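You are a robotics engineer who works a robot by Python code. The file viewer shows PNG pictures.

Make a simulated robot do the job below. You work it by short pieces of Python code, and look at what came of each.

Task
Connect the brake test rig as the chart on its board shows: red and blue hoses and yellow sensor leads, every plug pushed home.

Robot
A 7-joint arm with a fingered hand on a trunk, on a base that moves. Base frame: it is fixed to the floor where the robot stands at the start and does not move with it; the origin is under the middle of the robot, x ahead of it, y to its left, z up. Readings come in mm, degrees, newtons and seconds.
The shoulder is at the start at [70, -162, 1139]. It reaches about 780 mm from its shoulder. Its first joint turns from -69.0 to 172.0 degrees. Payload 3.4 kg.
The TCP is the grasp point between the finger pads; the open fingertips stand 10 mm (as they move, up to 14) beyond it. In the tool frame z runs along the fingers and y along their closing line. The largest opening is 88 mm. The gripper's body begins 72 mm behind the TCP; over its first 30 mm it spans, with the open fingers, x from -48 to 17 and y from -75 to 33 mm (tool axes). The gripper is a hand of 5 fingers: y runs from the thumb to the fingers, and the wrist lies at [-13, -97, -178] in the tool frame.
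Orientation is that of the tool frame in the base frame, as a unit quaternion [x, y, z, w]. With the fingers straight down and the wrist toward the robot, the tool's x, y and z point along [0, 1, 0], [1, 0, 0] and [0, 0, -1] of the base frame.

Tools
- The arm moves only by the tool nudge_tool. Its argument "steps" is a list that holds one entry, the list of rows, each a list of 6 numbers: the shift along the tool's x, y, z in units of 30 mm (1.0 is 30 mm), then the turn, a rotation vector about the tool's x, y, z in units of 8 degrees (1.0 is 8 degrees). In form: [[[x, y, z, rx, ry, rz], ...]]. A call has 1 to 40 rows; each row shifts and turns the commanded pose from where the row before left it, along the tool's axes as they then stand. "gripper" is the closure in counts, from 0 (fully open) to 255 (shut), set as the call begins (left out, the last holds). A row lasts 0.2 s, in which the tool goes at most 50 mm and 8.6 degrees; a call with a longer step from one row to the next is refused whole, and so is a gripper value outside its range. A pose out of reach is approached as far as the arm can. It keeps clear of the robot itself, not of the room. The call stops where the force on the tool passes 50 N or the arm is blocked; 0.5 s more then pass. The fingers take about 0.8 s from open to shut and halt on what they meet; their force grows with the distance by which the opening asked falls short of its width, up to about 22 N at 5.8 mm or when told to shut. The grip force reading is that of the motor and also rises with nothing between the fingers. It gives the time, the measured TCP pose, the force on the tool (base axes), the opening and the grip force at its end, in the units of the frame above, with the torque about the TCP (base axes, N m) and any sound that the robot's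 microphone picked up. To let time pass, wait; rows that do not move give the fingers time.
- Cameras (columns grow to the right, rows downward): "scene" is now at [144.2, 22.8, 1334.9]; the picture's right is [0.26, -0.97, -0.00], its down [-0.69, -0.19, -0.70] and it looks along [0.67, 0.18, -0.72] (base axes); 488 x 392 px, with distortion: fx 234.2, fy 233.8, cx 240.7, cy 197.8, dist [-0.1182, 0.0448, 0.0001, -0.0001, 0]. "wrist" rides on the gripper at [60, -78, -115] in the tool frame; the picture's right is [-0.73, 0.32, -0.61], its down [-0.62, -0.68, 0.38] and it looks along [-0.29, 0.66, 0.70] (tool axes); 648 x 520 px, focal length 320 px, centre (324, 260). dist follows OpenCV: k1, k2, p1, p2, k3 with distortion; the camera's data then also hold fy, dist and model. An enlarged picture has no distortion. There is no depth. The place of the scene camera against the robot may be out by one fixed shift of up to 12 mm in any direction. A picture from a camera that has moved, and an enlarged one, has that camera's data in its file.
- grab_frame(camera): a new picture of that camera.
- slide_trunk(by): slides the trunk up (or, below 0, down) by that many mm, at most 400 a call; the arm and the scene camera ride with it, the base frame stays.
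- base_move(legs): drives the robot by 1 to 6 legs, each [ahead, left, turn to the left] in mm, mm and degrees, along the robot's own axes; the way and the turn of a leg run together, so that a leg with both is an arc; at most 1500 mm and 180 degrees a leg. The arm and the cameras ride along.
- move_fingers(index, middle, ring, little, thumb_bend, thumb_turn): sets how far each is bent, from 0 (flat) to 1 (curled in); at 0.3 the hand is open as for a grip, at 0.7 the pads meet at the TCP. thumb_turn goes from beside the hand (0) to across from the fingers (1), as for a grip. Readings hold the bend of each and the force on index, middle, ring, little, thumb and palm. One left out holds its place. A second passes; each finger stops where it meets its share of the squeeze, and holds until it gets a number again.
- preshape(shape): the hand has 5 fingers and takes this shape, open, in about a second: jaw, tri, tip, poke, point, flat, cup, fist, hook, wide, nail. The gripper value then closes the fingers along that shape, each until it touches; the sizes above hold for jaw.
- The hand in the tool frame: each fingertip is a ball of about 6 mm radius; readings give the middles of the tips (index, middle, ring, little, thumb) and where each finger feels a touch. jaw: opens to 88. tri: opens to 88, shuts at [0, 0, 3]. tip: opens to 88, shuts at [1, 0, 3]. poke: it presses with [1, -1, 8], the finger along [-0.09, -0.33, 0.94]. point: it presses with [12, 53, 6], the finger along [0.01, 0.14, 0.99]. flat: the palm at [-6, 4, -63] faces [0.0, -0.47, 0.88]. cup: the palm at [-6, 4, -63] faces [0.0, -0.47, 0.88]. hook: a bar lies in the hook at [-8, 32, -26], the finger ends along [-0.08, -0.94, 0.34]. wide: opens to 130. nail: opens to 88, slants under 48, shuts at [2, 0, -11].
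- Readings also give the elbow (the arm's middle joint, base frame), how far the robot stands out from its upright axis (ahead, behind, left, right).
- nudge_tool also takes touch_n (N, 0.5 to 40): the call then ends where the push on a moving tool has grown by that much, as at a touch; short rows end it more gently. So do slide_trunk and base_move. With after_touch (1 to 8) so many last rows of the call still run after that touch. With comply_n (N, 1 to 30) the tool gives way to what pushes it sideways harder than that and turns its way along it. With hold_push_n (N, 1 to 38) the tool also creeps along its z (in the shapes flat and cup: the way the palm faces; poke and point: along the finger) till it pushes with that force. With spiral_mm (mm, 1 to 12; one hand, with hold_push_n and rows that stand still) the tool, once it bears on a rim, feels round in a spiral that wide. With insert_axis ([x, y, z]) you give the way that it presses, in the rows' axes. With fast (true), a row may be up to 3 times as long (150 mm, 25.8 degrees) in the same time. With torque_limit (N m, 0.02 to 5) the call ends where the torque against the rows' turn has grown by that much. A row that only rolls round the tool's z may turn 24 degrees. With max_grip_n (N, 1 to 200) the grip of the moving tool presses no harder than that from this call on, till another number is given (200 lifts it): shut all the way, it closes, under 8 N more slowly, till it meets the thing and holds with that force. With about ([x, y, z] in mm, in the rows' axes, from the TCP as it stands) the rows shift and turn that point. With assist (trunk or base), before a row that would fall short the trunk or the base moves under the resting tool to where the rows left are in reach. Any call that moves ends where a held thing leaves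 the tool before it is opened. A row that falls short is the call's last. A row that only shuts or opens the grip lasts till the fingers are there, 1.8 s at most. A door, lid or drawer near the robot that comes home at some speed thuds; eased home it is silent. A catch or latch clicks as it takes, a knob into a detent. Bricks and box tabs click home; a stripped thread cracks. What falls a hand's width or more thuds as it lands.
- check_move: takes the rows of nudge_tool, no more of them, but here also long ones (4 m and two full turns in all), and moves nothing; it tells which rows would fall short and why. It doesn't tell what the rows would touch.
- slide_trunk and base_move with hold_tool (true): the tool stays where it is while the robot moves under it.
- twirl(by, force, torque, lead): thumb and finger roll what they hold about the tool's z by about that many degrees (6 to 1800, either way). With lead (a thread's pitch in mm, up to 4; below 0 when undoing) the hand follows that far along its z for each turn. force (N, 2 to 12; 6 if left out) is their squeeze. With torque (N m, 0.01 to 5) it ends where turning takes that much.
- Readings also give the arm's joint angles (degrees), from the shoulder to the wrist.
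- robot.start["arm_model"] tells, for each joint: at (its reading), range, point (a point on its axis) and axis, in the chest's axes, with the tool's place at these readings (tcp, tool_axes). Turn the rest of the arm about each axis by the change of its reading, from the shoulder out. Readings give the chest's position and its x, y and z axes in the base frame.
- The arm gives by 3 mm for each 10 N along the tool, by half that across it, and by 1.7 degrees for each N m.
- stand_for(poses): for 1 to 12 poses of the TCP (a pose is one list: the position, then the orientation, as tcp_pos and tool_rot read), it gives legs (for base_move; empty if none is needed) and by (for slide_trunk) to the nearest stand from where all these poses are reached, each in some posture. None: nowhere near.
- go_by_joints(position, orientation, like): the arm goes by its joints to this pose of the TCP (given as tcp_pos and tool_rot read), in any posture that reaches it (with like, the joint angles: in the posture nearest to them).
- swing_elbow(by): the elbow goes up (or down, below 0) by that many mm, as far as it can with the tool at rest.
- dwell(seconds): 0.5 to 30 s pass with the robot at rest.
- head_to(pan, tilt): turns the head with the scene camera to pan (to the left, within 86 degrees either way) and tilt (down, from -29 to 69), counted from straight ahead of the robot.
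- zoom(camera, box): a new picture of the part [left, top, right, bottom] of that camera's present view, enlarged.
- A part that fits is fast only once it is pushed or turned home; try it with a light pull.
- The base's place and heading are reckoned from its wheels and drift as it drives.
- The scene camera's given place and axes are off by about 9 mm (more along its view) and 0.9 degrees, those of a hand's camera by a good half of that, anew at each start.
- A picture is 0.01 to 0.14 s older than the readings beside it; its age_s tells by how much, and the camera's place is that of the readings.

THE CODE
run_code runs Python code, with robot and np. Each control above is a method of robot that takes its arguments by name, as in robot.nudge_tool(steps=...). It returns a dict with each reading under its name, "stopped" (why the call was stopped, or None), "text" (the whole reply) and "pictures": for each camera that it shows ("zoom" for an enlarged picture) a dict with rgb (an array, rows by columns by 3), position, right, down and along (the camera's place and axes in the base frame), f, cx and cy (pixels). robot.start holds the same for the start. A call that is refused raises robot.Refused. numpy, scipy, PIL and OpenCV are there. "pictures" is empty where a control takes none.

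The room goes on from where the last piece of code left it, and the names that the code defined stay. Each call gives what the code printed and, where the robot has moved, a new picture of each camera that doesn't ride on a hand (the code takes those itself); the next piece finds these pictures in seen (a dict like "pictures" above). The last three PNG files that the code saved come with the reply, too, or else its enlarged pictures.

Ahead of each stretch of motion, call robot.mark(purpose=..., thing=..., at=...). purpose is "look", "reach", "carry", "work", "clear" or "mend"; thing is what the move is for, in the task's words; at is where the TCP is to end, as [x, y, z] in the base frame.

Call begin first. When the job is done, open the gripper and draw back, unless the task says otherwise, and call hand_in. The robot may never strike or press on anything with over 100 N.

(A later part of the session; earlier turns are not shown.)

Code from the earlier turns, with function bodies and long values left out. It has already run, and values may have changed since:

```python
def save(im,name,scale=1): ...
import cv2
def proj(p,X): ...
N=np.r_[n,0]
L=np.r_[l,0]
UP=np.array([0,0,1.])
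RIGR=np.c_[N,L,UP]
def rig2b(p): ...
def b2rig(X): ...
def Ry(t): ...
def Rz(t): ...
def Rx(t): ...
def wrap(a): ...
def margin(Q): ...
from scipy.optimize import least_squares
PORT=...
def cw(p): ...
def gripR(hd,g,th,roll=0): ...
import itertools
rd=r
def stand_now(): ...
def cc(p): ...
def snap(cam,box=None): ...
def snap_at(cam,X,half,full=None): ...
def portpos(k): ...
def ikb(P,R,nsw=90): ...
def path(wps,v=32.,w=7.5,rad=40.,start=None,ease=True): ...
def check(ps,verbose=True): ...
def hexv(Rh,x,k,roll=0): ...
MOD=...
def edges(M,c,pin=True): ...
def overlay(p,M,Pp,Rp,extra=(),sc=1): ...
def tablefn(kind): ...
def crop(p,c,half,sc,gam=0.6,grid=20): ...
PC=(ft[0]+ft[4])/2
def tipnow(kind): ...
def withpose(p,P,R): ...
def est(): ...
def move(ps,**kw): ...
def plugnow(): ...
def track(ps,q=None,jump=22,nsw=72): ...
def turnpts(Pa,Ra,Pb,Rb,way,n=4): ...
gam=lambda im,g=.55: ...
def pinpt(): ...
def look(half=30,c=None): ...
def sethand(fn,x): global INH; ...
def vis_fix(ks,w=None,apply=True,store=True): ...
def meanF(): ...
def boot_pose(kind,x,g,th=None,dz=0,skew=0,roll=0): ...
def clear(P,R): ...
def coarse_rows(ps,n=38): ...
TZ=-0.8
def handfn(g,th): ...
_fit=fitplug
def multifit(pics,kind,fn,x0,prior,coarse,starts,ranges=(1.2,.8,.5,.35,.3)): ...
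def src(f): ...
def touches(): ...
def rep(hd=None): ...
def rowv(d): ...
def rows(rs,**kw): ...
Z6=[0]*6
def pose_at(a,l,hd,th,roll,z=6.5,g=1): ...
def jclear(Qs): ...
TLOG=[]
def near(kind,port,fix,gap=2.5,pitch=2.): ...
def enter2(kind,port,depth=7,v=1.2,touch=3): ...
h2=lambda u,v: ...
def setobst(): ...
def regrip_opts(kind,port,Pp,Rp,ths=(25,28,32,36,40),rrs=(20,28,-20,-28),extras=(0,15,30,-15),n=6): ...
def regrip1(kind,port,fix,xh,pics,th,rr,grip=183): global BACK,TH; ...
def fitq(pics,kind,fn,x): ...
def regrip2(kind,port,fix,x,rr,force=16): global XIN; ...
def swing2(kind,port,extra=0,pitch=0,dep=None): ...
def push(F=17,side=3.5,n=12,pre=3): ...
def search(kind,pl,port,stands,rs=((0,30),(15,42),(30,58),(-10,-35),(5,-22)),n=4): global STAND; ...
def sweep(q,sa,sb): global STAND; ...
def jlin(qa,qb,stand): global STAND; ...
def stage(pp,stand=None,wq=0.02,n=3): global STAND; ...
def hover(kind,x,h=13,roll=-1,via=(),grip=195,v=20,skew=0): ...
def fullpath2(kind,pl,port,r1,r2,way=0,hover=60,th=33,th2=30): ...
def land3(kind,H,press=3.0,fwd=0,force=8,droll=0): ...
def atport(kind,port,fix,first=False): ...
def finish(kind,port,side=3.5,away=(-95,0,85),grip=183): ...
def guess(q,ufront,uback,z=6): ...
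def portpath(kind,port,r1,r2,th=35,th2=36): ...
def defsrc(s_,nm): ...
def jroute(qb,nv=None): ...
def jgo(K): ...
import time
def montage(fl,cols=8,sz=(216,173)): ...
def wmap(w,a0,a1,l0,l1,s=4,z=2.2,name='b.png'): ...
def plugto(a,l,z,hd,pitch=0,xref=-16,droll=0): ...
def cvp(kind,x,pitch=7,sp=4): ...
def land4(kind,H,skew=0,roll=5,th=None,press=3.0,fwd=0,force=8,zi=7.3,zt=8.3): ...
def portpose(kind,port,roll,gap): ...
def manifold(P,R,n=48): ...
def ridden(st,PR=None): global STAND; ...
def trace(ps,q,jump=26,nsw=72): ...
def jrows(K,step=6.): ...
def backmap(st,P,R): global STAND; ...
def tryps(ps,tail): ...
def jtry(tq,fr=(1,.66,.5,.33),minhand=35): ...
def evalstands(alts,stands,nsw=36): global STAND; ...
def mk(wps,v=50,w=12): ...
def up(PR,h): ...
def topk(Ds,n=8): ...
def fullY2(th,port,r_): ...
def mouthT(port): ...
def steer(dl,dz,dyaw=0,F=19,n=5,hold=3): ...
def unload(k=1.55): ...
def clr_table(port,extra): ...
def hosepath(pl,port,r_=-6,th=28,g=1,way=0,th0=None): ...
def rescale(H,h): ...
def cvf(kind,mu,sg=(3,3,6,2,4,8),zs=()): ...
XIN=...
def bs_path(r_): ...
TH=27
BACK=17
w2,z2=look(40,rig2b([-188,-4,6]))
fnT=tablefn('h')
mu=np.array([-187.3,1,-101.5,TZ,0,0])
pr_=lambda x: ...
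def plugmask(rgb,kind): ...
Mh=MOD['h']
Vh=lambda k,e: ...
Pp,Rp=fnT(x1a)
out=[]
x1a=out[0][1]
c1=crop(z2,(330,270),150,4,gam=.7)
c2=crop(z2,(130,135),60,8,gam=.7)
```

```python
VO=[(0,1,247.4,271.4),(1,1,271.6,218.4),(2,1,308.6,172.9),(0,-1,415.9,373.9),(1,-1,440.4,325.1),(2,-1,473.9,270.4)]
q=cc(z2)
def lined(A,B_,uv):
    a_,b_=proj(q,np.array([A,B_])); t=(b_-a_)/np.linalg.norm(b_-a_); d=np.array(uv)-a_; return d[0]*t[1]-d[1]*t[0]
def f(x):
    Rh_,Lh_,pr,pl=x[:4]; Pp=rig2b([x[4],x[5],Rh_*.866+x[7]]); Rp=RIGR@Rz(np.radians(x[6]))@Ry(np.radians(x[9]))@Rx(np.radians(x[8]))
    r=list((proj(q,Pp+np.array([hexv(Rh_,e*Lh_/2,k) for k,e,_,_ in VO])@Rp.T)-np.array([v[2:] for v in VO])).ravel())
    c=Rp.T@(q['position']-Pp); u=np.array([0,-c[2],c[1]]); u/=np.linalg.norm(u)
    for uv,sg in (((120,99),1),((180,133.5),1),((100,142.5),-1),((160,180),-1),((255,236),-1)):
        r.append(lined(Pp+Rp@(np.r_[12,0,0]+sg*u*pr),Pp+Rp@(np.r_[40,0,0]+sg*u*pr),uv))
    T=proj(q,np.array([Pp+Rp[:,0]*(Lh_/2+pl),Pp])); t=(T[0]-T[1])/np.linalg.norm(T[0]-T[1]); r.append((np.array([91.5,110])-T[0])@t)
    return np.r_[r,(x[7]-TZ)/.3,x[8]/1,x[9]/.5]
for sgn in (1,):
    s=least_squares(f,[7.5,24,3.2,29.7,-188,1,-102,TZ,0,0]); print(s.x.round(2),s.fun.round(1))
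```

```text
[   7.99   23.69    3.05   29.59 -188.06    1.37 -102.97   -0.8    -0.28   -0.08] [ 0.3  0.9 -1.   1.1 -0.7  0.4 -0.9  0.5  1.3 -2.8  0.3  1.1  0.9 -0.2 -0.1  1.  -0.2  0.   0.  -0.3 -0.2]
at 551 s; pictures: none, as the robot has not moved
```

```python
MOD['h'].update(Rh=7.98,Lh=23.8,pr=3.05,pl=29.6,boot=[(-11.9,5.95),(-20.5,5.9),(-26,3.8)])
def feat(p):
    if '_ft' not in p:
        I=cv2.GaussianBlur(p['rgb'].astype(np.float32),(0,0),.8); R_,G_,B_=I[...,0],I[...,1],I[...,2]
        b=np.clip(((G_-B_)/(G_+25)-.2)/.14,0,1)*(G_>.42*R_); p['_ft']=np.dstack([cv2.GaussianBlur(b.astype(np.float32),(0,0),1.),cv2.GaussianBlur(np.sqrt(I.mean(2))*16,(0,0),1.6)])
    return p['_ft']
def hedges(p,Pp,Rp):
    q=cc(p); E,T,K=edges(MOD['h'],Rp.T@(q['position']-Pp),pin=True); k=K!=2; E,T,K=E[k],T[k],K[k]
    X=Pp+E@Rp.T; uv=proj(q,X); t=proj(q,X+.1*T@Rp.T)-uv; t/=np.linalg.norm(t,axis=1)[:,None]; n=np.c_[-t[:,1],t[:,0]]
    sg=np.sign(((uv-proj(q,Pp))*n).sum(1)); n*=np.where(sg==0,1,sg)[:,None]; return q,E,K,uv,t,n
_fit_y=globals().get('_fit_y',_fit); fitq_y=globals().get('fitq_y',fitq)
def _fit(pics,kind,posefn,x0,prior,ranges=(1.6,1.2,.8,.5,.35,.3),coarse=None,dims=None,verbose=True):
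    if kind=='y': return _fit_y(pics,kind,posefn,x0,prior,ranges,coarse,dims,verbose)
    x=np.array(x0,float)
    if coarse is not None:
        V_=np.array([hexv(MOD['h']['Rh'],e*11.9,k) for e in (-1,1) for k in range(6)])
        sm=[cv2.resize(feat(p)[...,0],None,fx=.25,fy=.25,interpolation=cv2.INTER_AREA) for p in pics]
        dk=[cv2.resize(((p['rgb'].max(2)<50)|(p['rgb'][...,2].astype(int)>p['rgb'][...,0])).astype(np.float32),None,fx=.25,fy=.25,interpolation=cv2.INTER_AREA) for p in pics]
        def sco(x):
            Pp,Rp=posefn(x); t=0
            for p,m,d in zip(pics,sm,dk):
                im=np.zeros(m.shape,np.uint8); cv2.fillConvexPoly(im,cv2.convexHull(((proj(cc(p),Pp+V_@Rp.T)+.5)*4-8).astype(np.int32)),1,8,4); t+=((m-(1-m)*(1-.6*d))*im).sum()/(im.sum()+1)
            return t-0.01*np.sum(np.array(prior(x))**2)
        for sc_ in (1,.4,.15): x=max((x+np.array(d)*sc_ for d in itertools.product(*[np.linspace(-c,c,5 if i>2 else 7) if c else [0] for i,c in enumerate(coarse)])),key=sco)
    for rg in ranges:
        Pp,Rp=posefn(x); obs=[]
        for p in pics:
            q,E,K,uv,t,n=hedges(p,Pp,Rp); F_=feat(p); pxmm=q['f']/((Pp-q['position'])@q['along']); k=max(3,int(rg*pxmm)); ss=np.arange(-k-1,k+2); prof=0
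            for tt in (-2,0,2):
                g=(uv[:,None]+n[:,None]*ss[None,:,None]+tt*t[:,None]).astype(np.float32); prof=prof+cv2.remap(F_,g[...,0],g[...,1],cv2.INTER_LINEAR)/3
            d=prof[:,2:]-prof[:,:-2]; gr=np.where((K==0)[:,None],-d[...,0]*40,np.abs(d[...,1])); j=(gr*np.exp(-.5*(ss[1:-1]/(k*.9))**2)).argmax(1); ar=np.arange(len(j)); jj=np.clip(j,1,gr.shape[1]-2)
            a,b,c=gr[ar,jj-1],gr[ar,jj],gr[ar,jj+1]; pt=uv+n*(ss[1:-1][jj]+np.clip((a-c)/(2*(a-2*b+c)-1e-9),-1,1))[:,None]
            inb=(uv>3).all(1)&(uv[:,0]<F_.shape[1]-3)&(uv[:,1]<F_.shape[0]-3); ok=inb&(j==jj)&(b>np.where(K==0,8,4))&np.where(K==1,prof[...,0].min(1)>.5,True)&((K!=3)|(rg<.6))
            obs.append((q,E[ok],pt[ok],n[ok],pxmm,np.where(K[ok]==0,1.,np.where(K[ok]==1,.35,.3))))
        def f(x):
            Pp,Rp=posefn(x); return np.concatenate([((proj(q,Pp+E@Rp.T)-pt)*n).sum(1)/pxmm/.15*wt for q,E,pt,n,pxmm,wt in obs]+[prior(x)])
        x=least_squares(f,x,loss='cauchy',f_scale=max(1,rg*2.5)).x
    return x
def fitq(pics,kind,fn,x):
    if kind=='y': return fitq_y(pics,kind,fn,x)
    Pp,Rp=fn(x); tot=0
    for p in pics:
        q,E,K,uv,t,n=hedges(p,Pp,Rp); f=lambda g:cv2.remap(feat(p),g[None,:,0].astype(np.float32),g[None,:,1].astype(np.float32),cv2.INTER_LINEAR)[0]
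        d=f(uv-1.5*n)-f(uv+1.5*n); d2=f(uv-3*n)-f(uv+3*n)
        tot+=np.where(K==0,np.clip(d[:,0]*1.6,-.3,1),np.where(K==1,np.minimum(np.abs(d2[:,1]),12)/12*.6,np.minimum(np.abs(d[:,1]),10)/10*.2)).sum()
    return tot
x1a=multifit([z2],'h',fnT,np.array([-187,0,-100,TZ,0,0.]),lambda x:(np.array(x)-[-187,0,-100,TZ,0,0])/np.array([5,5,8,2,5,5]),(4,4,6,0,0,0),[(0,0,0,0,0,0),(0,0,2,0,0,3),(0,0,-2,0,0,-3)])
_,z3=look(40,rig2b([-244,2,6])); x1b=multifit([z3],'h',fnT,np.array([-244,6,-100,TZ,0,0.]),lambda x:(np.array(x)-[-244,6,-100,TZ,0,0])/np.array([5,5,8,2,5,5]),(4,4,6,0,0,0),[(0,0,0,0,0,0),(0,0,2,0,0,3),(0,0,-2,0,0,-3)])
save(np.hstack([gam(overlay(z2,MOD['h'],*fnT(x1a)),.7),gam(overlay(z3,MOD['h'],*fnT(x1b)),.7)]),'a.png',1.3)
```

```text
80.9 [-187.68    1.   -101.03   -0.31    4.99   -3.57]
   69.4 [-187.68    1.01 -101.13   -0.15    3.38   -3.48]
   69.4 [-187.68    1.01 -101.12   -0.16    3.37   -3.48]
   73.7 [-246.75    7.   -100.17   -2.71  -11.56   -0.48]
   73.7 [-246.8     7.01 -100.28   -2.75  -11.48   -0.36]
   62.6 [-246.53    6.97  -99.98   -2.48  -11.66   -0.71]
at 551 s; pictures: a.png
```

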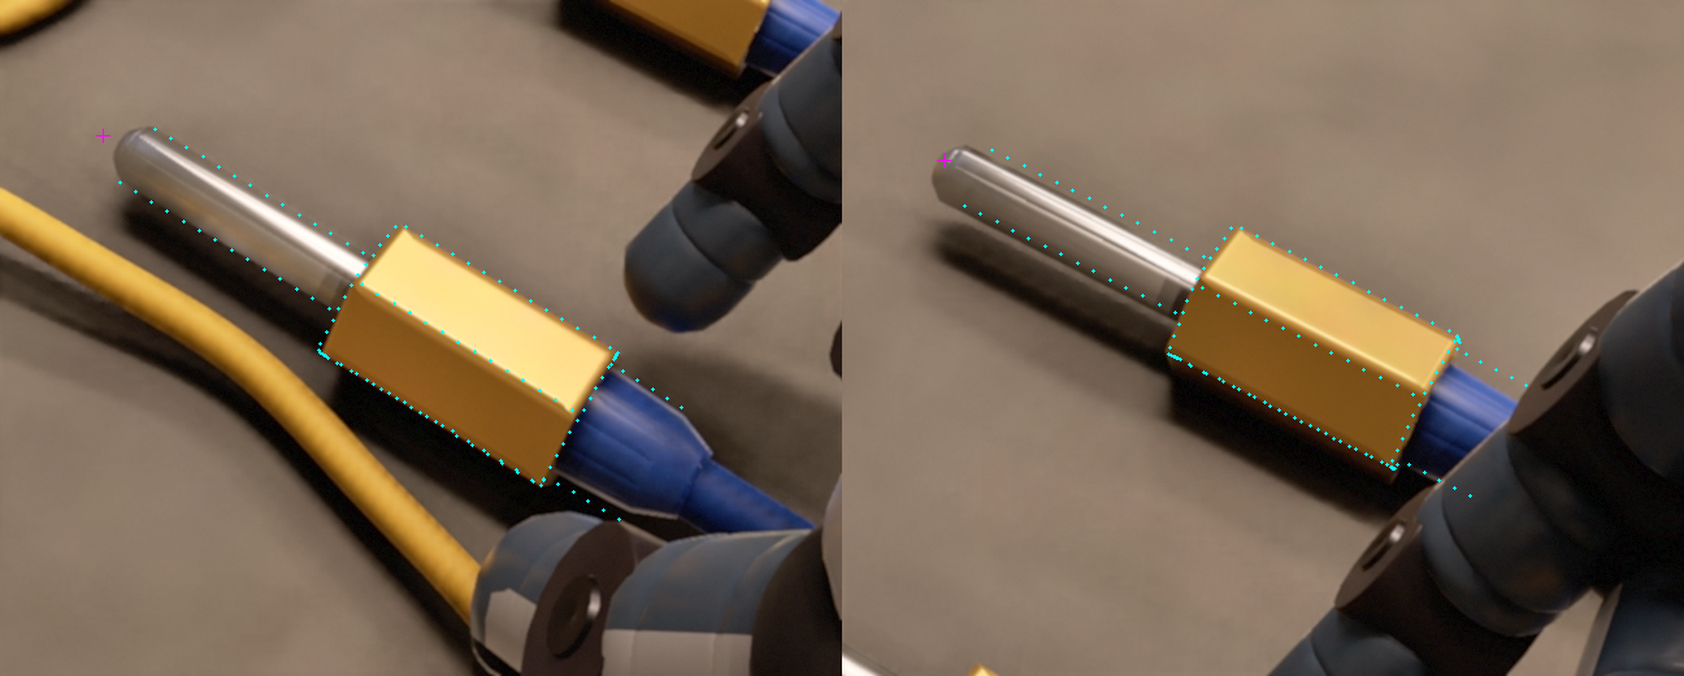

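```python
def hedges(p,Pp,Rp):
    q=cc(p); M_=MOD['h']; c=Rp.T@(q['position']-Pp); E,T,K=edges(M_,c,pin=True); k=K!=2; E,T,K=E[k],T[k],K[k]
    u=np.array([0,-c[2],c[1]]); u/=np.linalg.norm(u); xt=M_['Lh']/2+M_['pl']; ex=np.array([1.,0,0]); cap=[(0,0,0),(.1,.7,12),(.35,1.4,30),(.85,2.0,45)]; cap+=[(d,-r_,-a_) for d,r_,a_ in cap[1:]]
    E=np.vstack([E]+[ex*(xt-d)+u*r_ for d,r_,a_ in cap]); T=np.vstack([T]+[u*np.cos(np.radians(a_))-ex*np.sin(np.radians(a_)) for d,r_,a_ in cap]); K=np.r_[K,[4]*len(cap)]
    X=Pp+E@Rp.T; uv=proj(q,X); t=proj(q,X+.1*T@Rp.T)-uv; t/=np.linalg.norm(t,axis=1)[:,None]; n=np.c_[-t[:,1],t[:,0]]
    sg=np.sign(((uv-proj(q,Pp))*n).sum(1)); n*=np.where(sg==0,1,sg)[:,None]; return q,E,K,uv,t,n
s_=src(_fit).replace("np.where(K==0,8,4)","np.where(K==0,8,np.where(K==4,2.5,4))").replace("np.where(K[ok]==0,1.,np.where(K[ok]==1,.35,.3))","np.array([1,.5,0,.3,.9])[K[ok]]").replace("np.abs(d[...,1]))","np.where((K==4)[:,None],np.maximum(d[...,1],-.4*d[...,1]),np.abs(d[...,1])))")
defsrc(s_,'_fit')
s_=src(fitq).replace("np.minimum(np.abs(d[:,1]),10)/10*.2)","np.where(K==4,np.clip(-d[:,1],0,8)/8,np.minimum(np.abs(d[:,1]),10)/10*.2))")
defsrc(s_,'fitq')
def hfit(pics,fn,mu,sg,coarse,n=14,spread=None,x0=None,verbose=True):
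    mu=np.array(mu,float); sg=np.array(sg,float); prior=lambda x:np.tile((np.array(x)-mu)/sg*2/4,16); rng=np.random.default_rng(1)
    xc=_fit(pics,'h',fn,mu if x0 is None else x0,lambda x:(np.array(x)-mu)/sg,ranges=(),coarse=coarse); out=[]; spread=np.array(spread if spread is not None else np.minimum(sg,[.8,.8,.8,3,4,8]))
    for i in range(n):
        b=xc if i<n*.6 else max(out,key=lambda t:t[0])[1]
        x=_fit(pics,'h',fn,b+(rng.normal(size=6)*spread*(1 if i<n*.6 else .6) if i else 0),prior,ranges=(1.8,1.2,.8,.5,.35,.3) if i%2==0 else (1.,.7,.5,.35,.3)); out.append((fitq(pics,'h',fn,x)-np.sum(((x-mu)/sg)**2),x))
    out.sort(key=lambda t:-t[0]); seen_=[]
    for sc_,x in out:
        if all(np.abs(x-y).max()>1.2 for y in seen_) and len(seen_)<3:
            seen_.append(x)
            if verbose: print('  ',round(sc_,1),x.round(1))
    return out[0][1]
t0=time.time()
x1a=hfit([z2],fnT,[-187,0,-100,TZ,0,0],[5,5,8,2,5,5],(4,4,6,0,0,0),spread=[.8,.8,2,.8,6,2]); x1b=hfit([z3],fnT,[-244,6,-100,TZ,0,0],[5,5,8,2,5,5],(4,4,6,0,0,0),spread=[.8,.8,2,.8,6,2]); print(time.time()-t0)
save(np.hstack([gam(overlay(z2,MOD['h'],*fnT(x1a)),.7),gam(overlay(z3,MOD['h'],*fnT(x1b)),.7)]),'a.png',1.3)
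save(np.hstack([(feat(z)[...,0]*255).astype(np.uint8) for z in (z2,z3)]),'b.png')
```

```text
83.2 [-188.     1.1 -103.1   -0.9    5.1   -0. ]
   72.7 [-188.     1.2 -103.1   -0.8    3.3   -0. ]
   62.1 [-187.5    0.9 -104.1    0.3    3.3    1.9]
   68.3 [-244.     7.  -100.2   -0.8   -0.1   -0.7]
   67.0 [-245.7    7.   -98.5   -1.6  -10.7   -0.8]
   66.2 [-244.4    7.  -102.2   -1.3   -0.     1.9]
4.22587251663208
at 551 s; pictures: a.png, b.png
```

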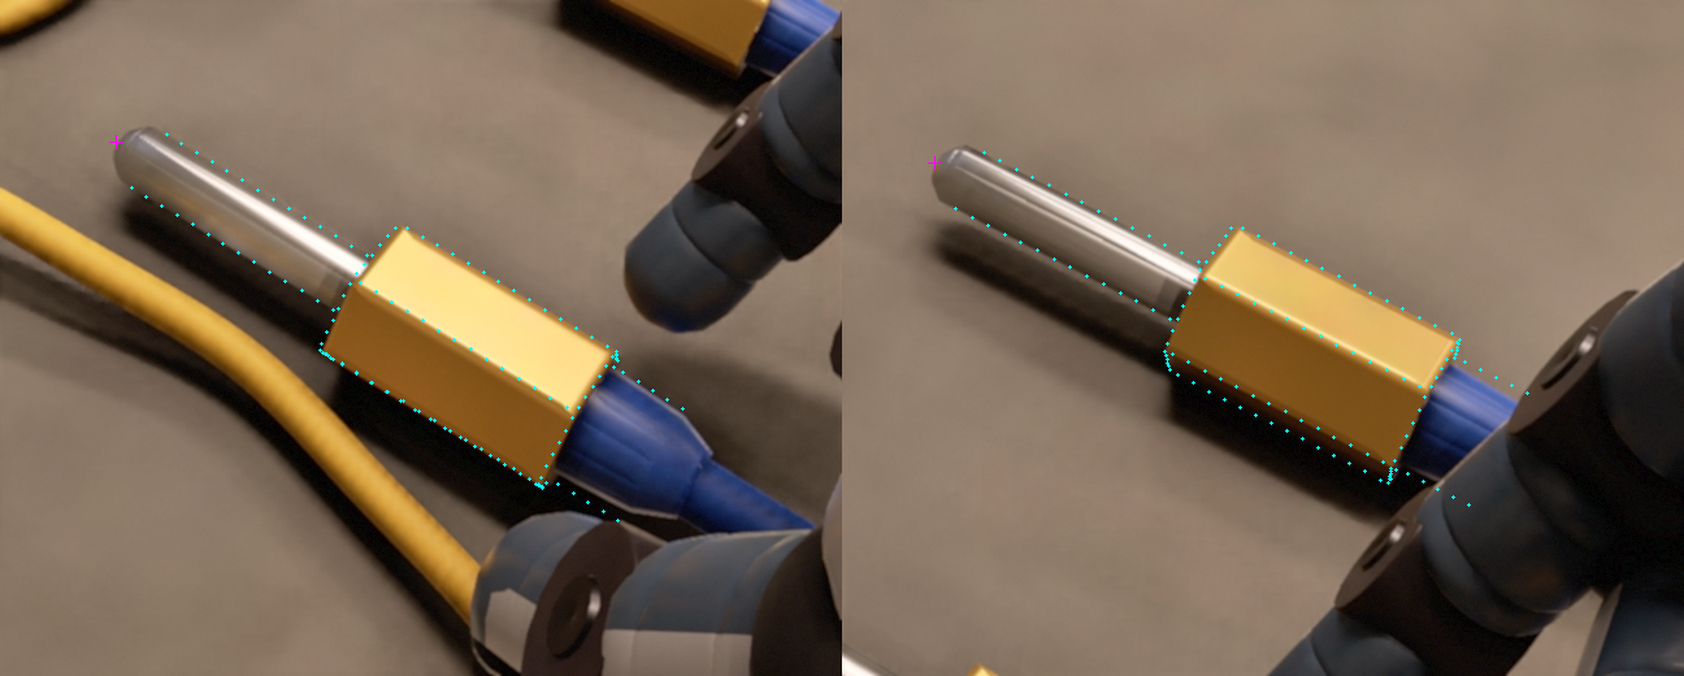

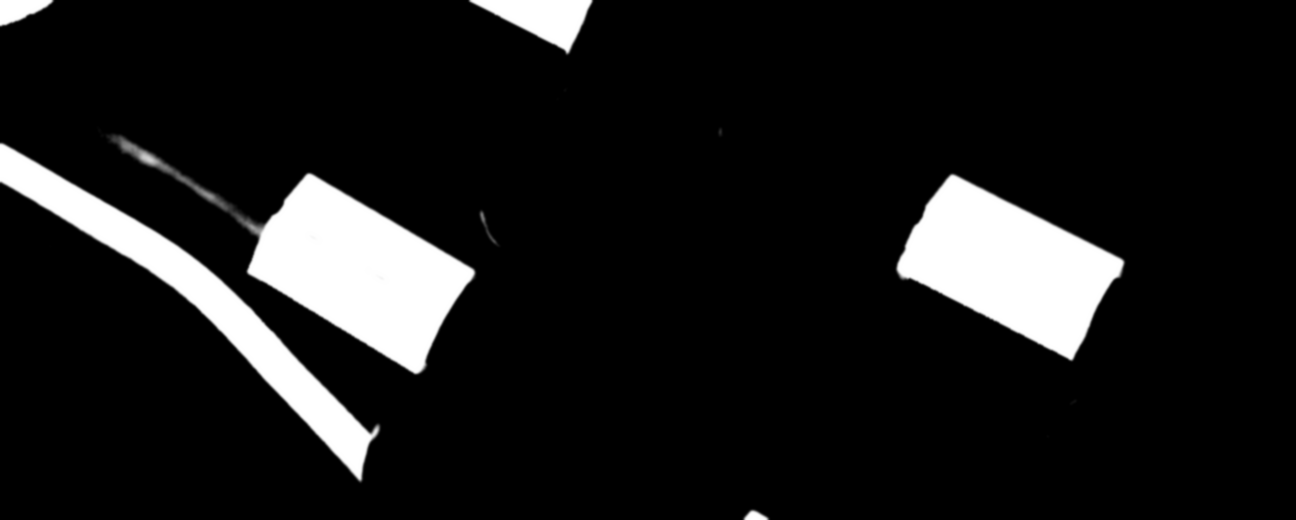

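```python
def cvh(x,sg=(3,3,5,1.2,2,1),n=8):
    fn=tablefn('h'); Pp,Rp=fn(x); w,p0=look(42,Pp+Rp[:,0]*6); mu=np.r_[x[:4],0,0]
    y=hfit([p0],fn,mu,sg,(3,3,4,0,0,0),n=n,spread=[.7,.7,1.5,.6,3,.7]); Pp,Rp=fn(y); h_=y[2]
    B=Pp-Rp[:,0]*BACK; d=(B-pinpt())@(RIGR@Rz(np.radians(h_))); ax=est()[1]@gripR(0,1,TH).T[:,0]; dy=wrap(h_-np.degrees(np.arctan2(ax@L,ax@N)))
    print('boot - pinch (along,left,up)',d.round(2),'yaw',round(dy,1))
    save(np.hstack([gam(w['rgb'],.8),gam(overlay(p0,MOD['h'],Pp,Rp,extra=[pinpt(),B]),.7)]),'a.png'); return dict(d=d,dy=dy,hd=h_,B=B,x=y)
BACK=17.5; H=cvh(x1a)
if land4('h',H,roll=1.5,press=2.4,fwd=0,force=12,zi=7.3,zt=8.3): H2=cvh(H['x'])
```

```text
73.8 [-188.     1.2 -103.1   -0.6    1.9    0. ]
boot - pinch (along,left,up) [ -1.04  -3.49 -10.9 ] yaw -8.8
6 rows; hand clearance 8.7 | every row is in reach
meas-plan [ 0.3 -1.3  2.6] 0.64 t 553.0 tcp(rig) [-183.1   19.     9.7] F(rig) [0.6 0.6 8.2] w 19.0 gf 0.1 ff [0.0, 0.0, 0.1, 0.1, 0.1, 0.0] q [112, 71, 135, 66, -4, 66, 2]
   mean F(rig) [1.  1.  6.9]
  tip 0 [ 0.6 17.   3.8] z 7.22 touch(along,left,up) None f 0.0
  tip 4 [  0.8 -18.4   2.5] z 9.680000000000001 touch(along,left,up) None f 0.1
   76.4 [-188.5   -0.4 -103.3   -0.7    2.3    0.3]
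boot - pinch (along,left,up) [ 0.16 -1.12 -1.38] yaw -0.6
at 553 s; pictures: scene, a.png
```

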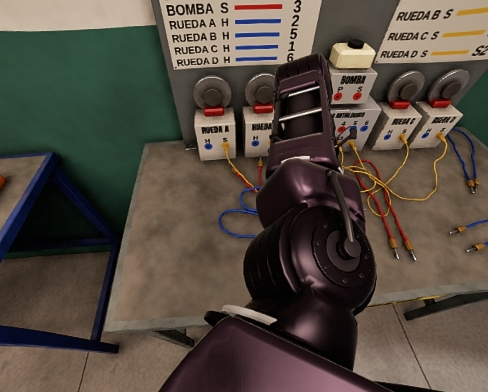

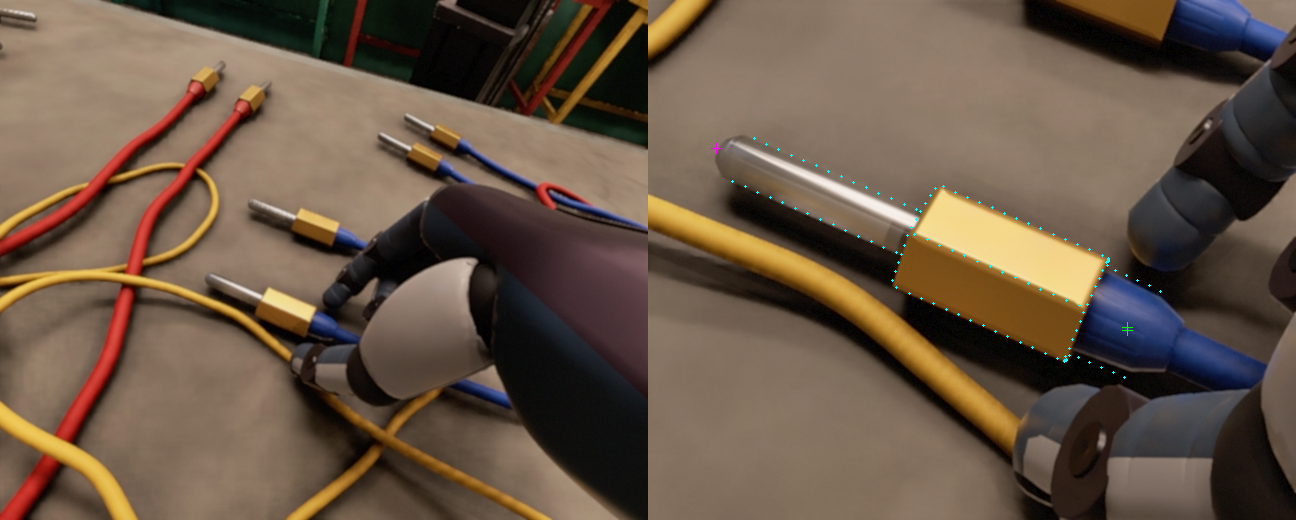

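```python
print('torque',np.array(rd['wrist_torque'])@RIGR)
def hfh(first=False,ysig=.4,zsig=.8,z0=-.5,z=None,n=14):
    global XIN,PC
    if z is None:
        ax=est()[1]@gripR(0,1,TH).T[:,0]; w,z=look(42,pinpt()+ax*(BACK+8))
    T=touches(); ft=np.array(rd['fingertips'])
    if first: TLOG.clear()
    if T[0] is not None and T[4] is not None and (not TLOG or TLOG[-1][0]!=rd['time_s']): TLOG.append((rd['time_s'],(np.array(T[0])+np.array(T[4]))/2*.7+.3*((ft[0]+ft[4])/2+[0,.6,0])))
    PC=np.average([t[1] for t in TLOG[-3:]],axis=0,weights=[1,1.5,2.5][-len(TLOG[-3:]):]) if TLOG else (ft[0]+ft[4])/2; fn=handfn(1,TH)(*est())
    mu=np.array([0,0,z0,0,0,0 if first else XIN[5]]); sg=np.array([2.5,ysig,zsig,8,9,10 if first else 6]); x0=mu.copy() if first else XIN.copy(); x0[1:3]=mu[1:3]
    XIN=hfit([z],fn,mu,sg,(2,.6,1,8,8,0),x0=x0,n=n,spread=[.8,.3,.5,2.5,3.5,7]); sethand(fn,XIN); print('  PC',PC.round(2))
    return gam(overlay(z,MOD['h'],*plugnow(),extra=[pinpt()]),.65)
if np.linalg.norm(rd['wrist_torque'])<.25:
    rows([rowv(Rz(np.radians(H2['hd']))@np.array([0,-.6,0]))]+[Z6]*3,gripper=255,max_grip_n=12); rep(H2['hd'])
    robot.mark(purpose='carry',thing='blue hose plug to RUEDA A H',at=(portpos('AH')-N*32).tolist())
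    F=meanF()[2]; rows([rowv((0,0,F/3)),rowv((0,0,4)),rowv((0,0,7)),rowv((0,0,7))]); rep(H2['hd'])
    i1=hfh(first=True); save(np.hstack([gam(snap('wrist')['rgb'],.8),i1]),'a.png')
```

```text
torque [-0.06 -0.18  0.04]
t 555.0 tcp(rig) [-182.    20.     8.8] F(rig) [ 2.2 -0.3  5.9] w 5.4 gf 12.3 ff [9.2, 0.0, 0.1, 0.0, 9.7, 0.0] q [112, 70, 135, 66, -4, 66, 2]
   mean F(rig) [ 2.3 -0.2  6.4]
   > touch: [[2.2, -0.1, 3.6], -, -, -, [2.0, -8.8, 3.1]]
  tip 0 [1.9 3.3 3.1] z 8.15 touch(along,left,up) [ 0.5  3.4 -0.2] f 9.2
  tip 4 [  2.3 -13.3   1.8] z 10.09 touch(along,left,up) [ 0.4 -4.4 -1.5] f 9.7
t 556.3 tcp(rig) [-182.8   20.1   28.9] F(rig) [ 0.4  0.1 -1.5] w 3.7 gf 11.7 ff [9.6, 0.0, 0.0, 0.0, 9.7, 0.0] q [116, 68, 128, 69, 0, 66, -1]
   > touch: [[1.6, 0.7, 3.4], -, -, -, [0.1, -8.0, 3.0]]
  tip 0 [2.2 4.6 3.1] z 27.740000000000002 touch(along,left,up) [-0.4  3.9 -0.4] f 9.6
  tip 4 [ -1.1 -12.3   2.2] z 27.55 touch(along,left,up) [ 1.5 -4.3 -0.3] f 9.7
   73.6 [-0.2  0.1 -1.2 14.4  3.3 -1.5]
   70.4 [-0.5  0.2 -0.7 12.7  6.4 -1.9]
   55.3 [-0.5  0.4 -0.7 12.7  6.4 -0.3]
plug axis [ 0.031 -0.998 -0.05 ] centre [-179.6    0.2   24.5] in tool [14.7 -8.  12.6]
  PC [ 0.76 -3.53  3.03]
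at 556 s; pictures: scene, a.png
```

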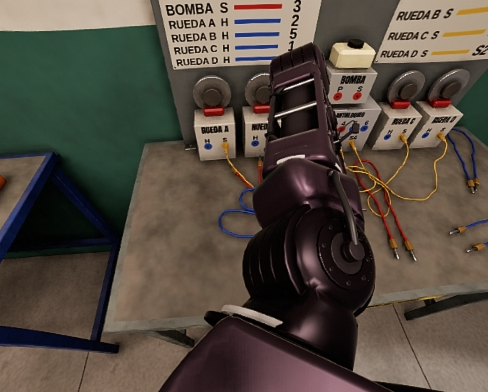

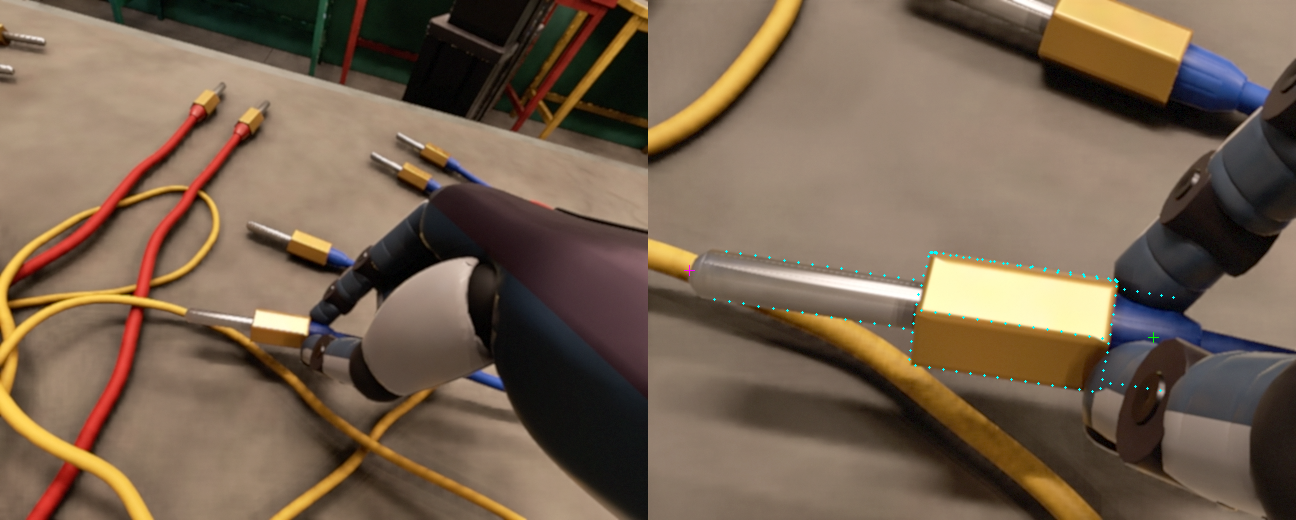

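```python
def holding():
    T=touches(); return T[0] is not None and T[4] is not None
def showtrack(ps):
    b,qs=track(ps,jump=30); print('margin',round(b),None if qs is None else qs[[0,len(qs)//3,2*len(qs)//3,-1]].round().astype(int).tolist()); return b
P,R=est()
for r_ in (-5,5,15):
    Pt,Rt=portpose('h','AH',r_,14)
    wp=[(P+UP*20,R),plugto(-168,60,78,-62,xref=-17),plugto(-145,170,95,-25,xref=-17),(Pt-N*50-L*80+UP*32,Rt),(Pt-N*22+UP*6,Rt),(Pt,Rt)]
    ps=path(wp,start=est(),v=26,w=6.5,rad=50); ext=coarse_rows(ps,30)+[(Pt+N*44,Rt),(Pt+N*54,Rt)]; print(r_,end=' '); showtrack(ps+[(Pt+N*25,Rt),(Pt+N*50,Rt)]); check(ps); check(ext[:-1])
```

```text
-5 margin 14 [[118, 65, 125, 71, 0, 66, -3], [97, 18, 114, 110, 46, 35, -65], [105, -6, 132, 109, 2, 27, -29], [89, 1, 121, 70, 18, 52, -38]]
22 rows; hand clearance 29.8 | every row is in reach
23 rows; hand clearance 23.8 | every row is in reach
5 margin 15 [[118, 65, 125, 71, 0, 66, -3], [97, 18, 114, 110, 46, 35, -65], [107, -4, 129, 114, 27, 20, -54], [94, 2, 123, 77, 26, 44, -45]]
22 rows; hand clearance 29.8 | every row is in reach
23 rows; hand clearance 18.5 | every row is in reach
15 margin 15 [[118, 65, 125, 71, 0, 66, -3], [97, 18, 114, 110, 46, 35, -65], [109, -2, 126, 118, 63, 21, -90], [96, 3, 121, 83, 44, 40, -61]]
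22 rows; hand clearance 29.8 | every row is in reach
23 rows; hand clearance 13.7 | every row is in reach
at 556 s; pictures: scene
```

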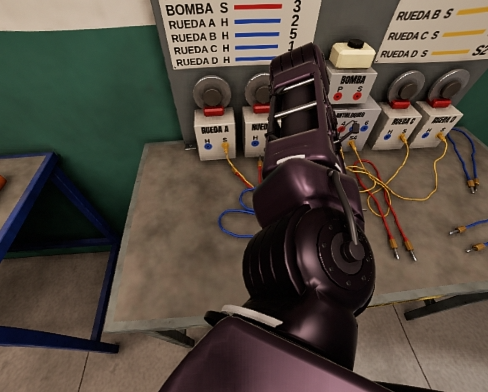

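```python
s0=stand_now(); qn=np.array(rd['joint angles']); print(b2rig(rd['elbow'])); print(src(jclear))
for dz in (0,70,110):
  for r_ in (0,12):
    Pt,Rt=portpose('h','AH',r_,14); st=tuple(s0[:3])+(s0[3]+dz,)
    wp=[plugto(-168,60,max(78,28+dz),-62,xref=-17),plugto(-145,170,max(95,10+dz),-25,xref=-17),(Pt-N*50-L*80+UP*32,Rt),(Pt-N*22+UP*6,Rt),(Pt,Rt),(Pt+N*50,Rt)]
    ps=path(wp,start=(P+UP*dz,R),v=26,w=6.5,rad=30); STAND=st; b,qs=track(ps,q=qn,jump=30); e_=jclear(qs)[1]; Q,m=ikb(Pt+N*30,Rt,36); el=jclear(Q)[1]; STAND=None
    print(dz,r_,round(b),qs[[len(qs)//3,2*len(qs)//3,-1]].round().astype(int).tolist(),'elbow clear',e_[::3].round().astype(int))
    k=margin(Q)>5; print('     end manifold',[(int(q_[0]),int(q_[1]),int(q_[5]),int(mm),int(e)) for q_,mm,e in zip(Q[k],margin(Q[k]),el[k]) if q_[2]>0 and q_[5]>0])
```

```text
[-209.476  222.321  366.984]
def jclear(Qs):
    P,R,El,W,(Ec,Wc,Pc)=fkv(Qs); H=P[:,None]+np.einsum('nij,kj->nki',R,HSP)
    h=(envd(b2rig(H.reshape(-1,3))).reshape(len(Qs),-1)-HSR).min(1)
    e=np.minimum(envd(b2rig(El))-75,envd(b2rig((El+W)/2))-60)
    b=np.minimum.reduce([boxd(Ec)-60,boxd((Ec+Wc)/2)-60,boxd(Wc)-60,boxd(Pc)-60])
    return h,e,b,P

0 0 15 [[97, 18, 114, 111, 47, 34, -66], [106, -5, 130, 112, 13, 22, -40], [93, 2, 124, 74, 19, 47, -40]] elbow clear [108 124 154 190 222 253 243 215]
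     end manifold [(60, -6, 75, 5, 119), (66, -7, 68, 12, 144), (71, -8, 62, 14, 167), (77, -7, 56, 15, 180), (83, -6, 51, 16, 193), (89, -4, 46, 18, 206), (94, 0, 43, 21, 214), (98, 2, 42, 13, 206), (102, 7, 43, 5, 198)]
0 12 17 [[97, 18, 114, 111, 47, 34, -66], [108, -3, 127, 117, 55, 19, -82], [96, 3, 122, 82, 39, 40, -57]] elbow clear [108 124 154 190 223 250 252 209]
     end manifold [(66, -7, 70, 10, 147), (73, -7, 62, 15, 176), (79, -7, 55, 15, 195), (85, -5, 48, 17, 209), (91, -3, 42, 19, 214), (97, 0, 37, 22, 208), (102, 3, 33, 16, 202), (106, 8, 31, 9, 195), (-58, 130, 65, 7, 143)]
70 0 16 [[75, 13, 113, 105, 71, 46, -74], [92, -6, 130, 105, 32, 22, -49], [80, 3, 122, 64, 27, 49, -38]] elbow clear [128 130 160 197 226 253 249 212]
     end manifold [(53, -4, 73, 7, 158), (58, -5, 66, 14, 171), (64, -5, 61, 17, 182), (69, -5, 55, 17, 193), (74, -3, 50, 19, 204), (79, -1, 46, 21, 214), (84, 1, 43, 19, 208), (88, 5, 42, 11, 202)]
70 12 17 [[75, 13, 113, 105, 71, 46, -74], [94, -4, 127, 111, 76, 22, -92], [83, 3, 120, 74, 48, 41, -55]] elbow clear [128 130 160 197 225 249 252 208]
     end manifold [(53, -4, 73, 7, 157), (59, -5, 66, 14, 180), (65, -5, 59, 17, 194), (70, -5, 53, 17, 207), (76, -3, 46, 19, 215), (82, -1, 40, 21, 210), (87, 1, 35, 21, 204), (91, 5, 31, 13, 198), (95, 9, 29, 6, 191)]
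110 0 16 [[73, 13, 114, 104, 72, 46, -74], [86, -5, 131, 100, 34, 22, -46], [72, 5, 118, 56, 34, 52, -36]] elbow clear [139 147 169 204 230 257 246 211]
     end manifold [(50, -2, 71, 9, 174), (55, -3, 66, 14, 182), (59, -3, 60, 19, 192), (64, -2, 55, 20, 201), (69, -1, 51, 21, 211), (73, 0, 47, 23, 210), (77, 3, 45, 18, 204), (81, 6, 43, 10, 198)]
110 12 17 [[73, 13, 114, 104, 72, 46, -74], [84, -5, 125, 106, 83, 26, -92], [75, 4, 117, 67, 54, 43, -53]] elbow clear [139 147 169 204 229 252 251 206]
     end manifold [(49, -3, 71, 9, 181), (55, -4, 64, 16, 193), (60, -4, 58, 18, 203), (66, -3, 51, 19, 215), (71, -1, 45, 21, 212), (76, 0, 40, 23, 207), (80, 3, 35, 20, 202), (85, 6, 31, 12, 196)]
at 556 s; pictures: none, as the robot has not moved
```

```python
Pt,Rt=portpose('h','AH',8,25); P,R=est()
wp=[(P+UP*20,R),plugto(-168,60,78,-62,xref=-17),plugto(-148,170,95,-25,xref=-17),(Pt-N*42-L*80+UP*32,Rt),(Pt-N*15+UP*6,Rt),(Pt,Rt)]
ps=path(wp,start=est(),v=24,w=6,rad=50)
if check(ps):
    move(ps); rep()
    w=withpose(snap('wrist'),*est())
    if holding():
        vis_fix(['AH'],w); i2=hfh(); print(tipnow('h')-b2rig(portpos('AH'))); save(np.hstack([gam(w['rgb'],.8),i2]),'a.png')
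    else: save(gam(w['rgb'],.8),'a.png',1.5)
```

```text
24 rows; hand clearance 29.8 | every row is in reach
STOPPED: stopped in row 17: the held thing left the tool; the commanded pose is now the measured one
meas-plan [ -52.3 -151.8   33.8] 11.86 t 560.0 tcp(rig) [-139.2  253.9   94.9] F(rig) [ 0.4 -0.5  0.7] w 0.0 gf 7.9 ff [0.0, 0.0, 0.1, 0.0, 0.1, 0.0] q [119, 12, 133, 119, -19, 16, -14]
   > heard: thud
  tip 0 [1.5 3.  2.7] z 93.73 touch(along,left,up) None f 0.0
  tip 4 [-1.5 -6.6  3. ] z 92.91 touch(along,left,up) None f 0.1
at 560 s; pictures: scene, a.png
```

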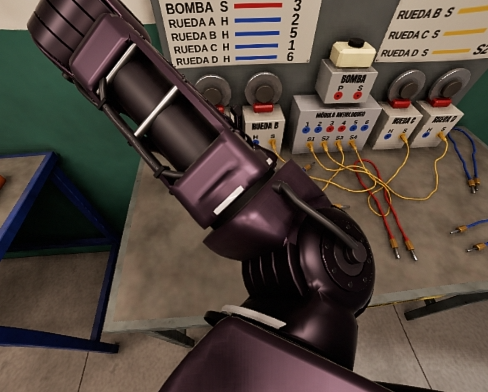

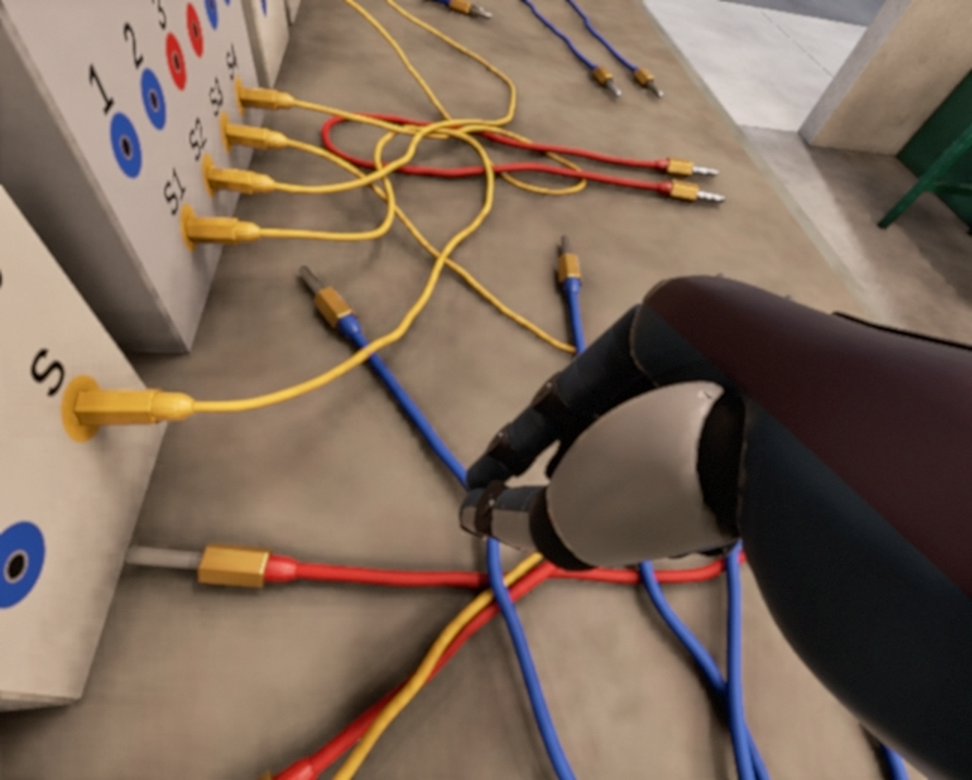

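```python
w=withpose(snap('wrist'),*est()); vis_fix(['1','2','3'],w); w=withpose(w,*est())
g_=guess(cw(w),(322/1.5,292/1.5),(343/1.5,320/1.5),z=7); print(g_)
def wfith(g_,w,half=44):
    z=withpose(snap_at('wrist',rig2b([g_[0]+6*np.cos(np.radians(g_[2])),g_[1]+6*np.sin(np.radians(g_[2])),6]),half,w),*est())
    x=hfit([z],tablefn('h'),np.r_[g_,TZ,0,0],[5,5,8,.8,2,1],(5,5,8,0,0,0),n=10,spread=[.8,.8,2,.4,3,.5]); return x,gam(overlay(z,MOD['h'],*tablefn('h')(x)),.7)
x1a,i1=wfith(g_,w); save(i1,'a.png'); wmap(w,-330,20,-60,400,2.4,z=4)
for th in (22,30,38):
    for sk in (0,15):
        c_,s_=np.cos(np.radians(x1a[2])),np.sin(np.radians(x1a[2])); c=clear(*pose_at(x1a[0]-6*c_,x1a[1]-6*s_,x1a[2]+sk,th,7,9)); print(th,sk,np.argsort(c)[:4],np.sort(c)[:4])
```

```text
hole 1 off(l,z) [-3.27 -1.3 ] r 3.7 45
  hole 2 off(l,z) [-3.71 -1.3 ] r 3.69 42
  hole 3 off(l,z) [-4.27 -1.36] r 3.67 38
  fix [ 1.3   0.75 -0.2 ]
(np.float64(-72.927396449043), np.float64(97.29373827028053), np.float64(-58.481355250803695))
   71.8 [-74.8  99.5 -56.4  -0.6  -0.6  -0.8]
   66.6 [-74.9  99.3 -55.8  -0.7   0.8  -1.8]
22 0 [17 20 19 18] [-4 -3 -2  3]
22 15 [17 18  9 20] [ 8  9 10 16]
30 0 [ 9 17 20 18] [10 10 13 14]
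30 15 [ 9 13  6 15] [10 16 18 18]
38 0 [ 9 13 15 11] [ 9 11 11 15]
38 15 [ 9 13 15 11] [ 9 11 11 15]
at 560 s; pictures: a.png, b.png
```

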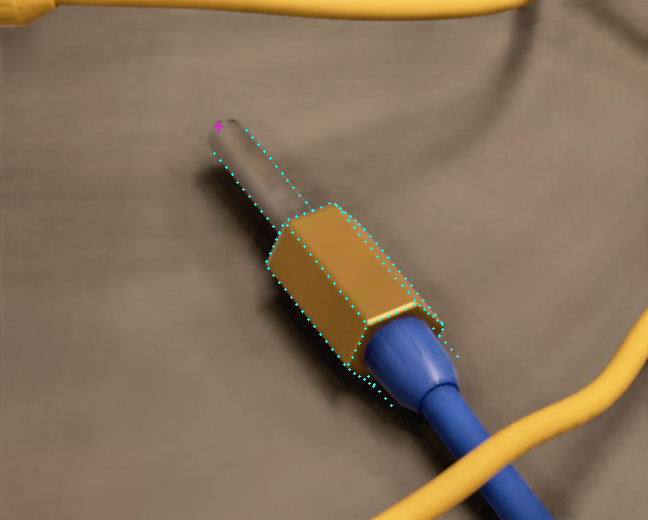

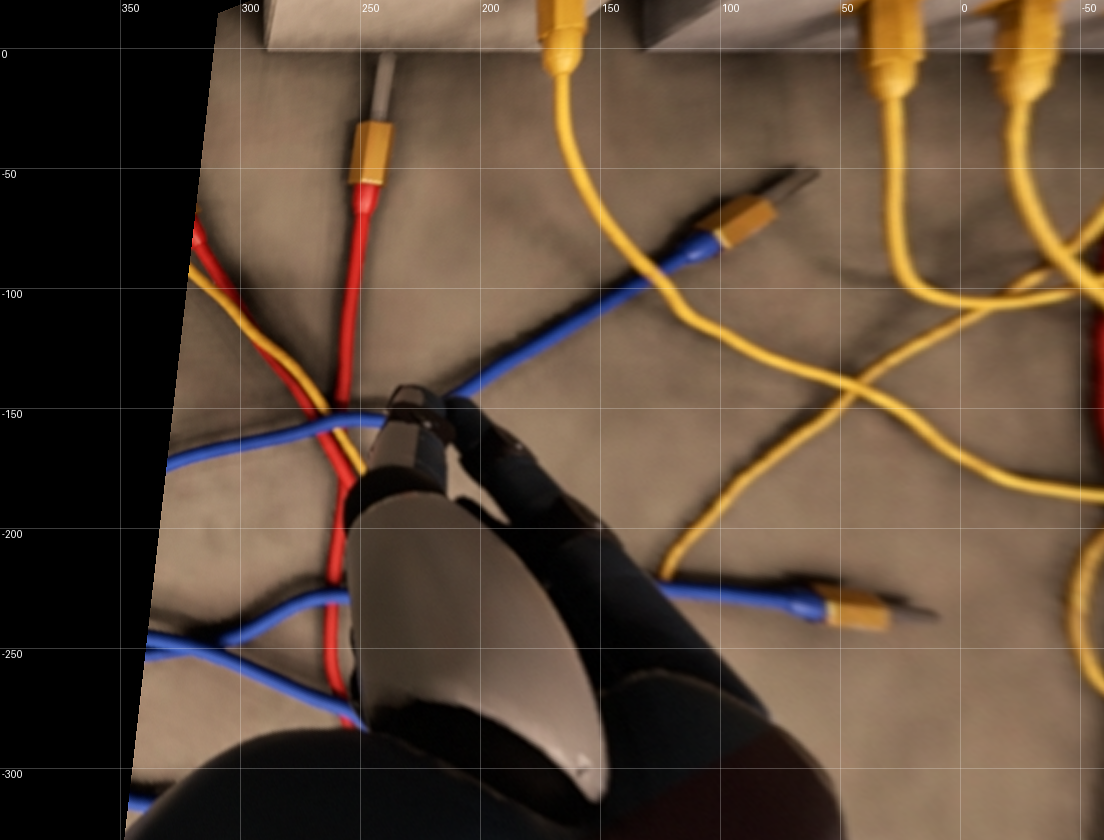

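```python
TH=33; BACK=6.5
def hexpath(x,port,r_=-5,th=33,lift=45,way=0,hov=45):
    c_,s_=np.cos(np.radians(x[2])),np.sin(np.radians(x[2])); pl_,ph=PORT[port]; A=pose_at(x[0]-6.5*c_,x[1]-6.5*s_,x[2],th,7.5,9.5)
    B_=pose_at(-85,pl_,0,th,r_,ph+6); C_=pose_at(-10,pl_,0,th,r_,ph)
    return mk([up(A,hov),A,up(A,lift)]+turnpts(*up(A,lift),*B_,way,3)+[C_],v=35,w=9)
pp=hexpath(x1a,'2'); qn=np.array(rd['joint angles'])
ps=path([(est()[0]+UP*5,est()[1]),pp[0]],start=est(),v=25,w=6.5); showtrack(ps+pp[1:]); check(ps); check(coarse_rows(ps,12)+coarse_rows(pp,26)[1:])
cand=stage(pp,None,n=3)
```

```text
margin 18 [[115, 11, 129, 117, 3, 17, -33], [86, 28, 113, 88, 50, 46, -54], [100, 31, 118, 103, 48, 13, -84], [118, 45, 118, 97, 24, -13, -99]]
9 rows; hand clearance 30.7 | every row is in reach
21 rows; hand clearance 8.4 | every row is in reach
[104  38 126  86   9  37 -25] margin 21
    arm first {'hand': 34, 'elbow': 114, 'body': 201, 'dev': 10, 'len': 169, 'sink': 0} sweep (31, -684)
    base first sweep (96, -684) {'hand': 34, 'elbow': 114, 'body': 201, 'dev': 10, 'len': 169, 'sink': 0}
[ 97  35 122  86  25  39 -37] margin 21
    arm first {'hand': 34, 'elbow': 115, 'body': 201, 'dev': 3, 'len': 168, 'sink': 0} sweep (31, -684)
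    base first sweep (96, -684) {'hand': 34, 'elbow': 115, 'body': 201, 'dev': 3, 'len': 168, 'sink': 0}
[ 87  30 115  86  45  45 -50] margin 21
    arm first {'hand': 35, 'elbow': 118, 'body': 201, 'dev': 14, 'len': 171, 'sink': 0} sweep (31, -684)
    base first sweep (96, -684) {'hand': 35, 'elbow': 118, 'body': 201, 'dev': 14, 'len': 171, 'sink': 0}
at 560 s; pictures: scene
```

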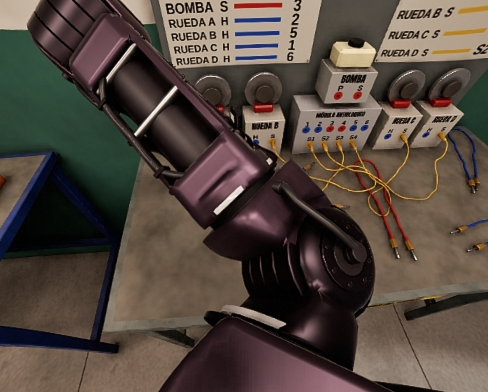

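```python
def hexhover(x,h=16,via=(),roll=7.5,skew=0,v=24,grip=181):
    Pg,Rg=boot_pose('h',x,1,roll=roll,skew=skew); Pg=Pg+UP*2.5; ps=path(list(via)+[(Pg+UP*(h+22),Rg),(Pg+UP*h,Rg)],start=est(),v=v,w=6.5,rad=18)
    if not check(ps+[(Pg,Rg)]): return None
    move(ps,gripper=grip); return cvh(x)
robot.mark(purpose='mend',thing='pick up the dropped blue hose plug, now for socket 2',at=boot_pose('h',x1a,1)[0].tolist())
H=hexhover(x1a,via=[up(pp[0],22)])
```

```text
12 rows; hand clearance 9.9 | every row is in reach
meas-plan [-2.1 -0.6 -0.1] 0.21 t 562.7 tcp(rig) [-82.2 105.   26.5] F(rig) [-0.4 -0.1  0.4] w 24.6 gf 0.2 ff [0.0, 0.0, 0.1, 0.1, 0.0, 0.0] q [106, 43, 134, 85, -9, 35, -9]
   73.3 [-75.1  98.5 -56.4  -0.1   1.1  -0.3]
   73.0 [-75.1  98.4 -56.7  -0.5  -0.7  -0.5]
boot - pinch (along,left,up) [  1.91   1.32 -17.72] yaw -0.1
at 563 s; pictures: scene, a.png
```

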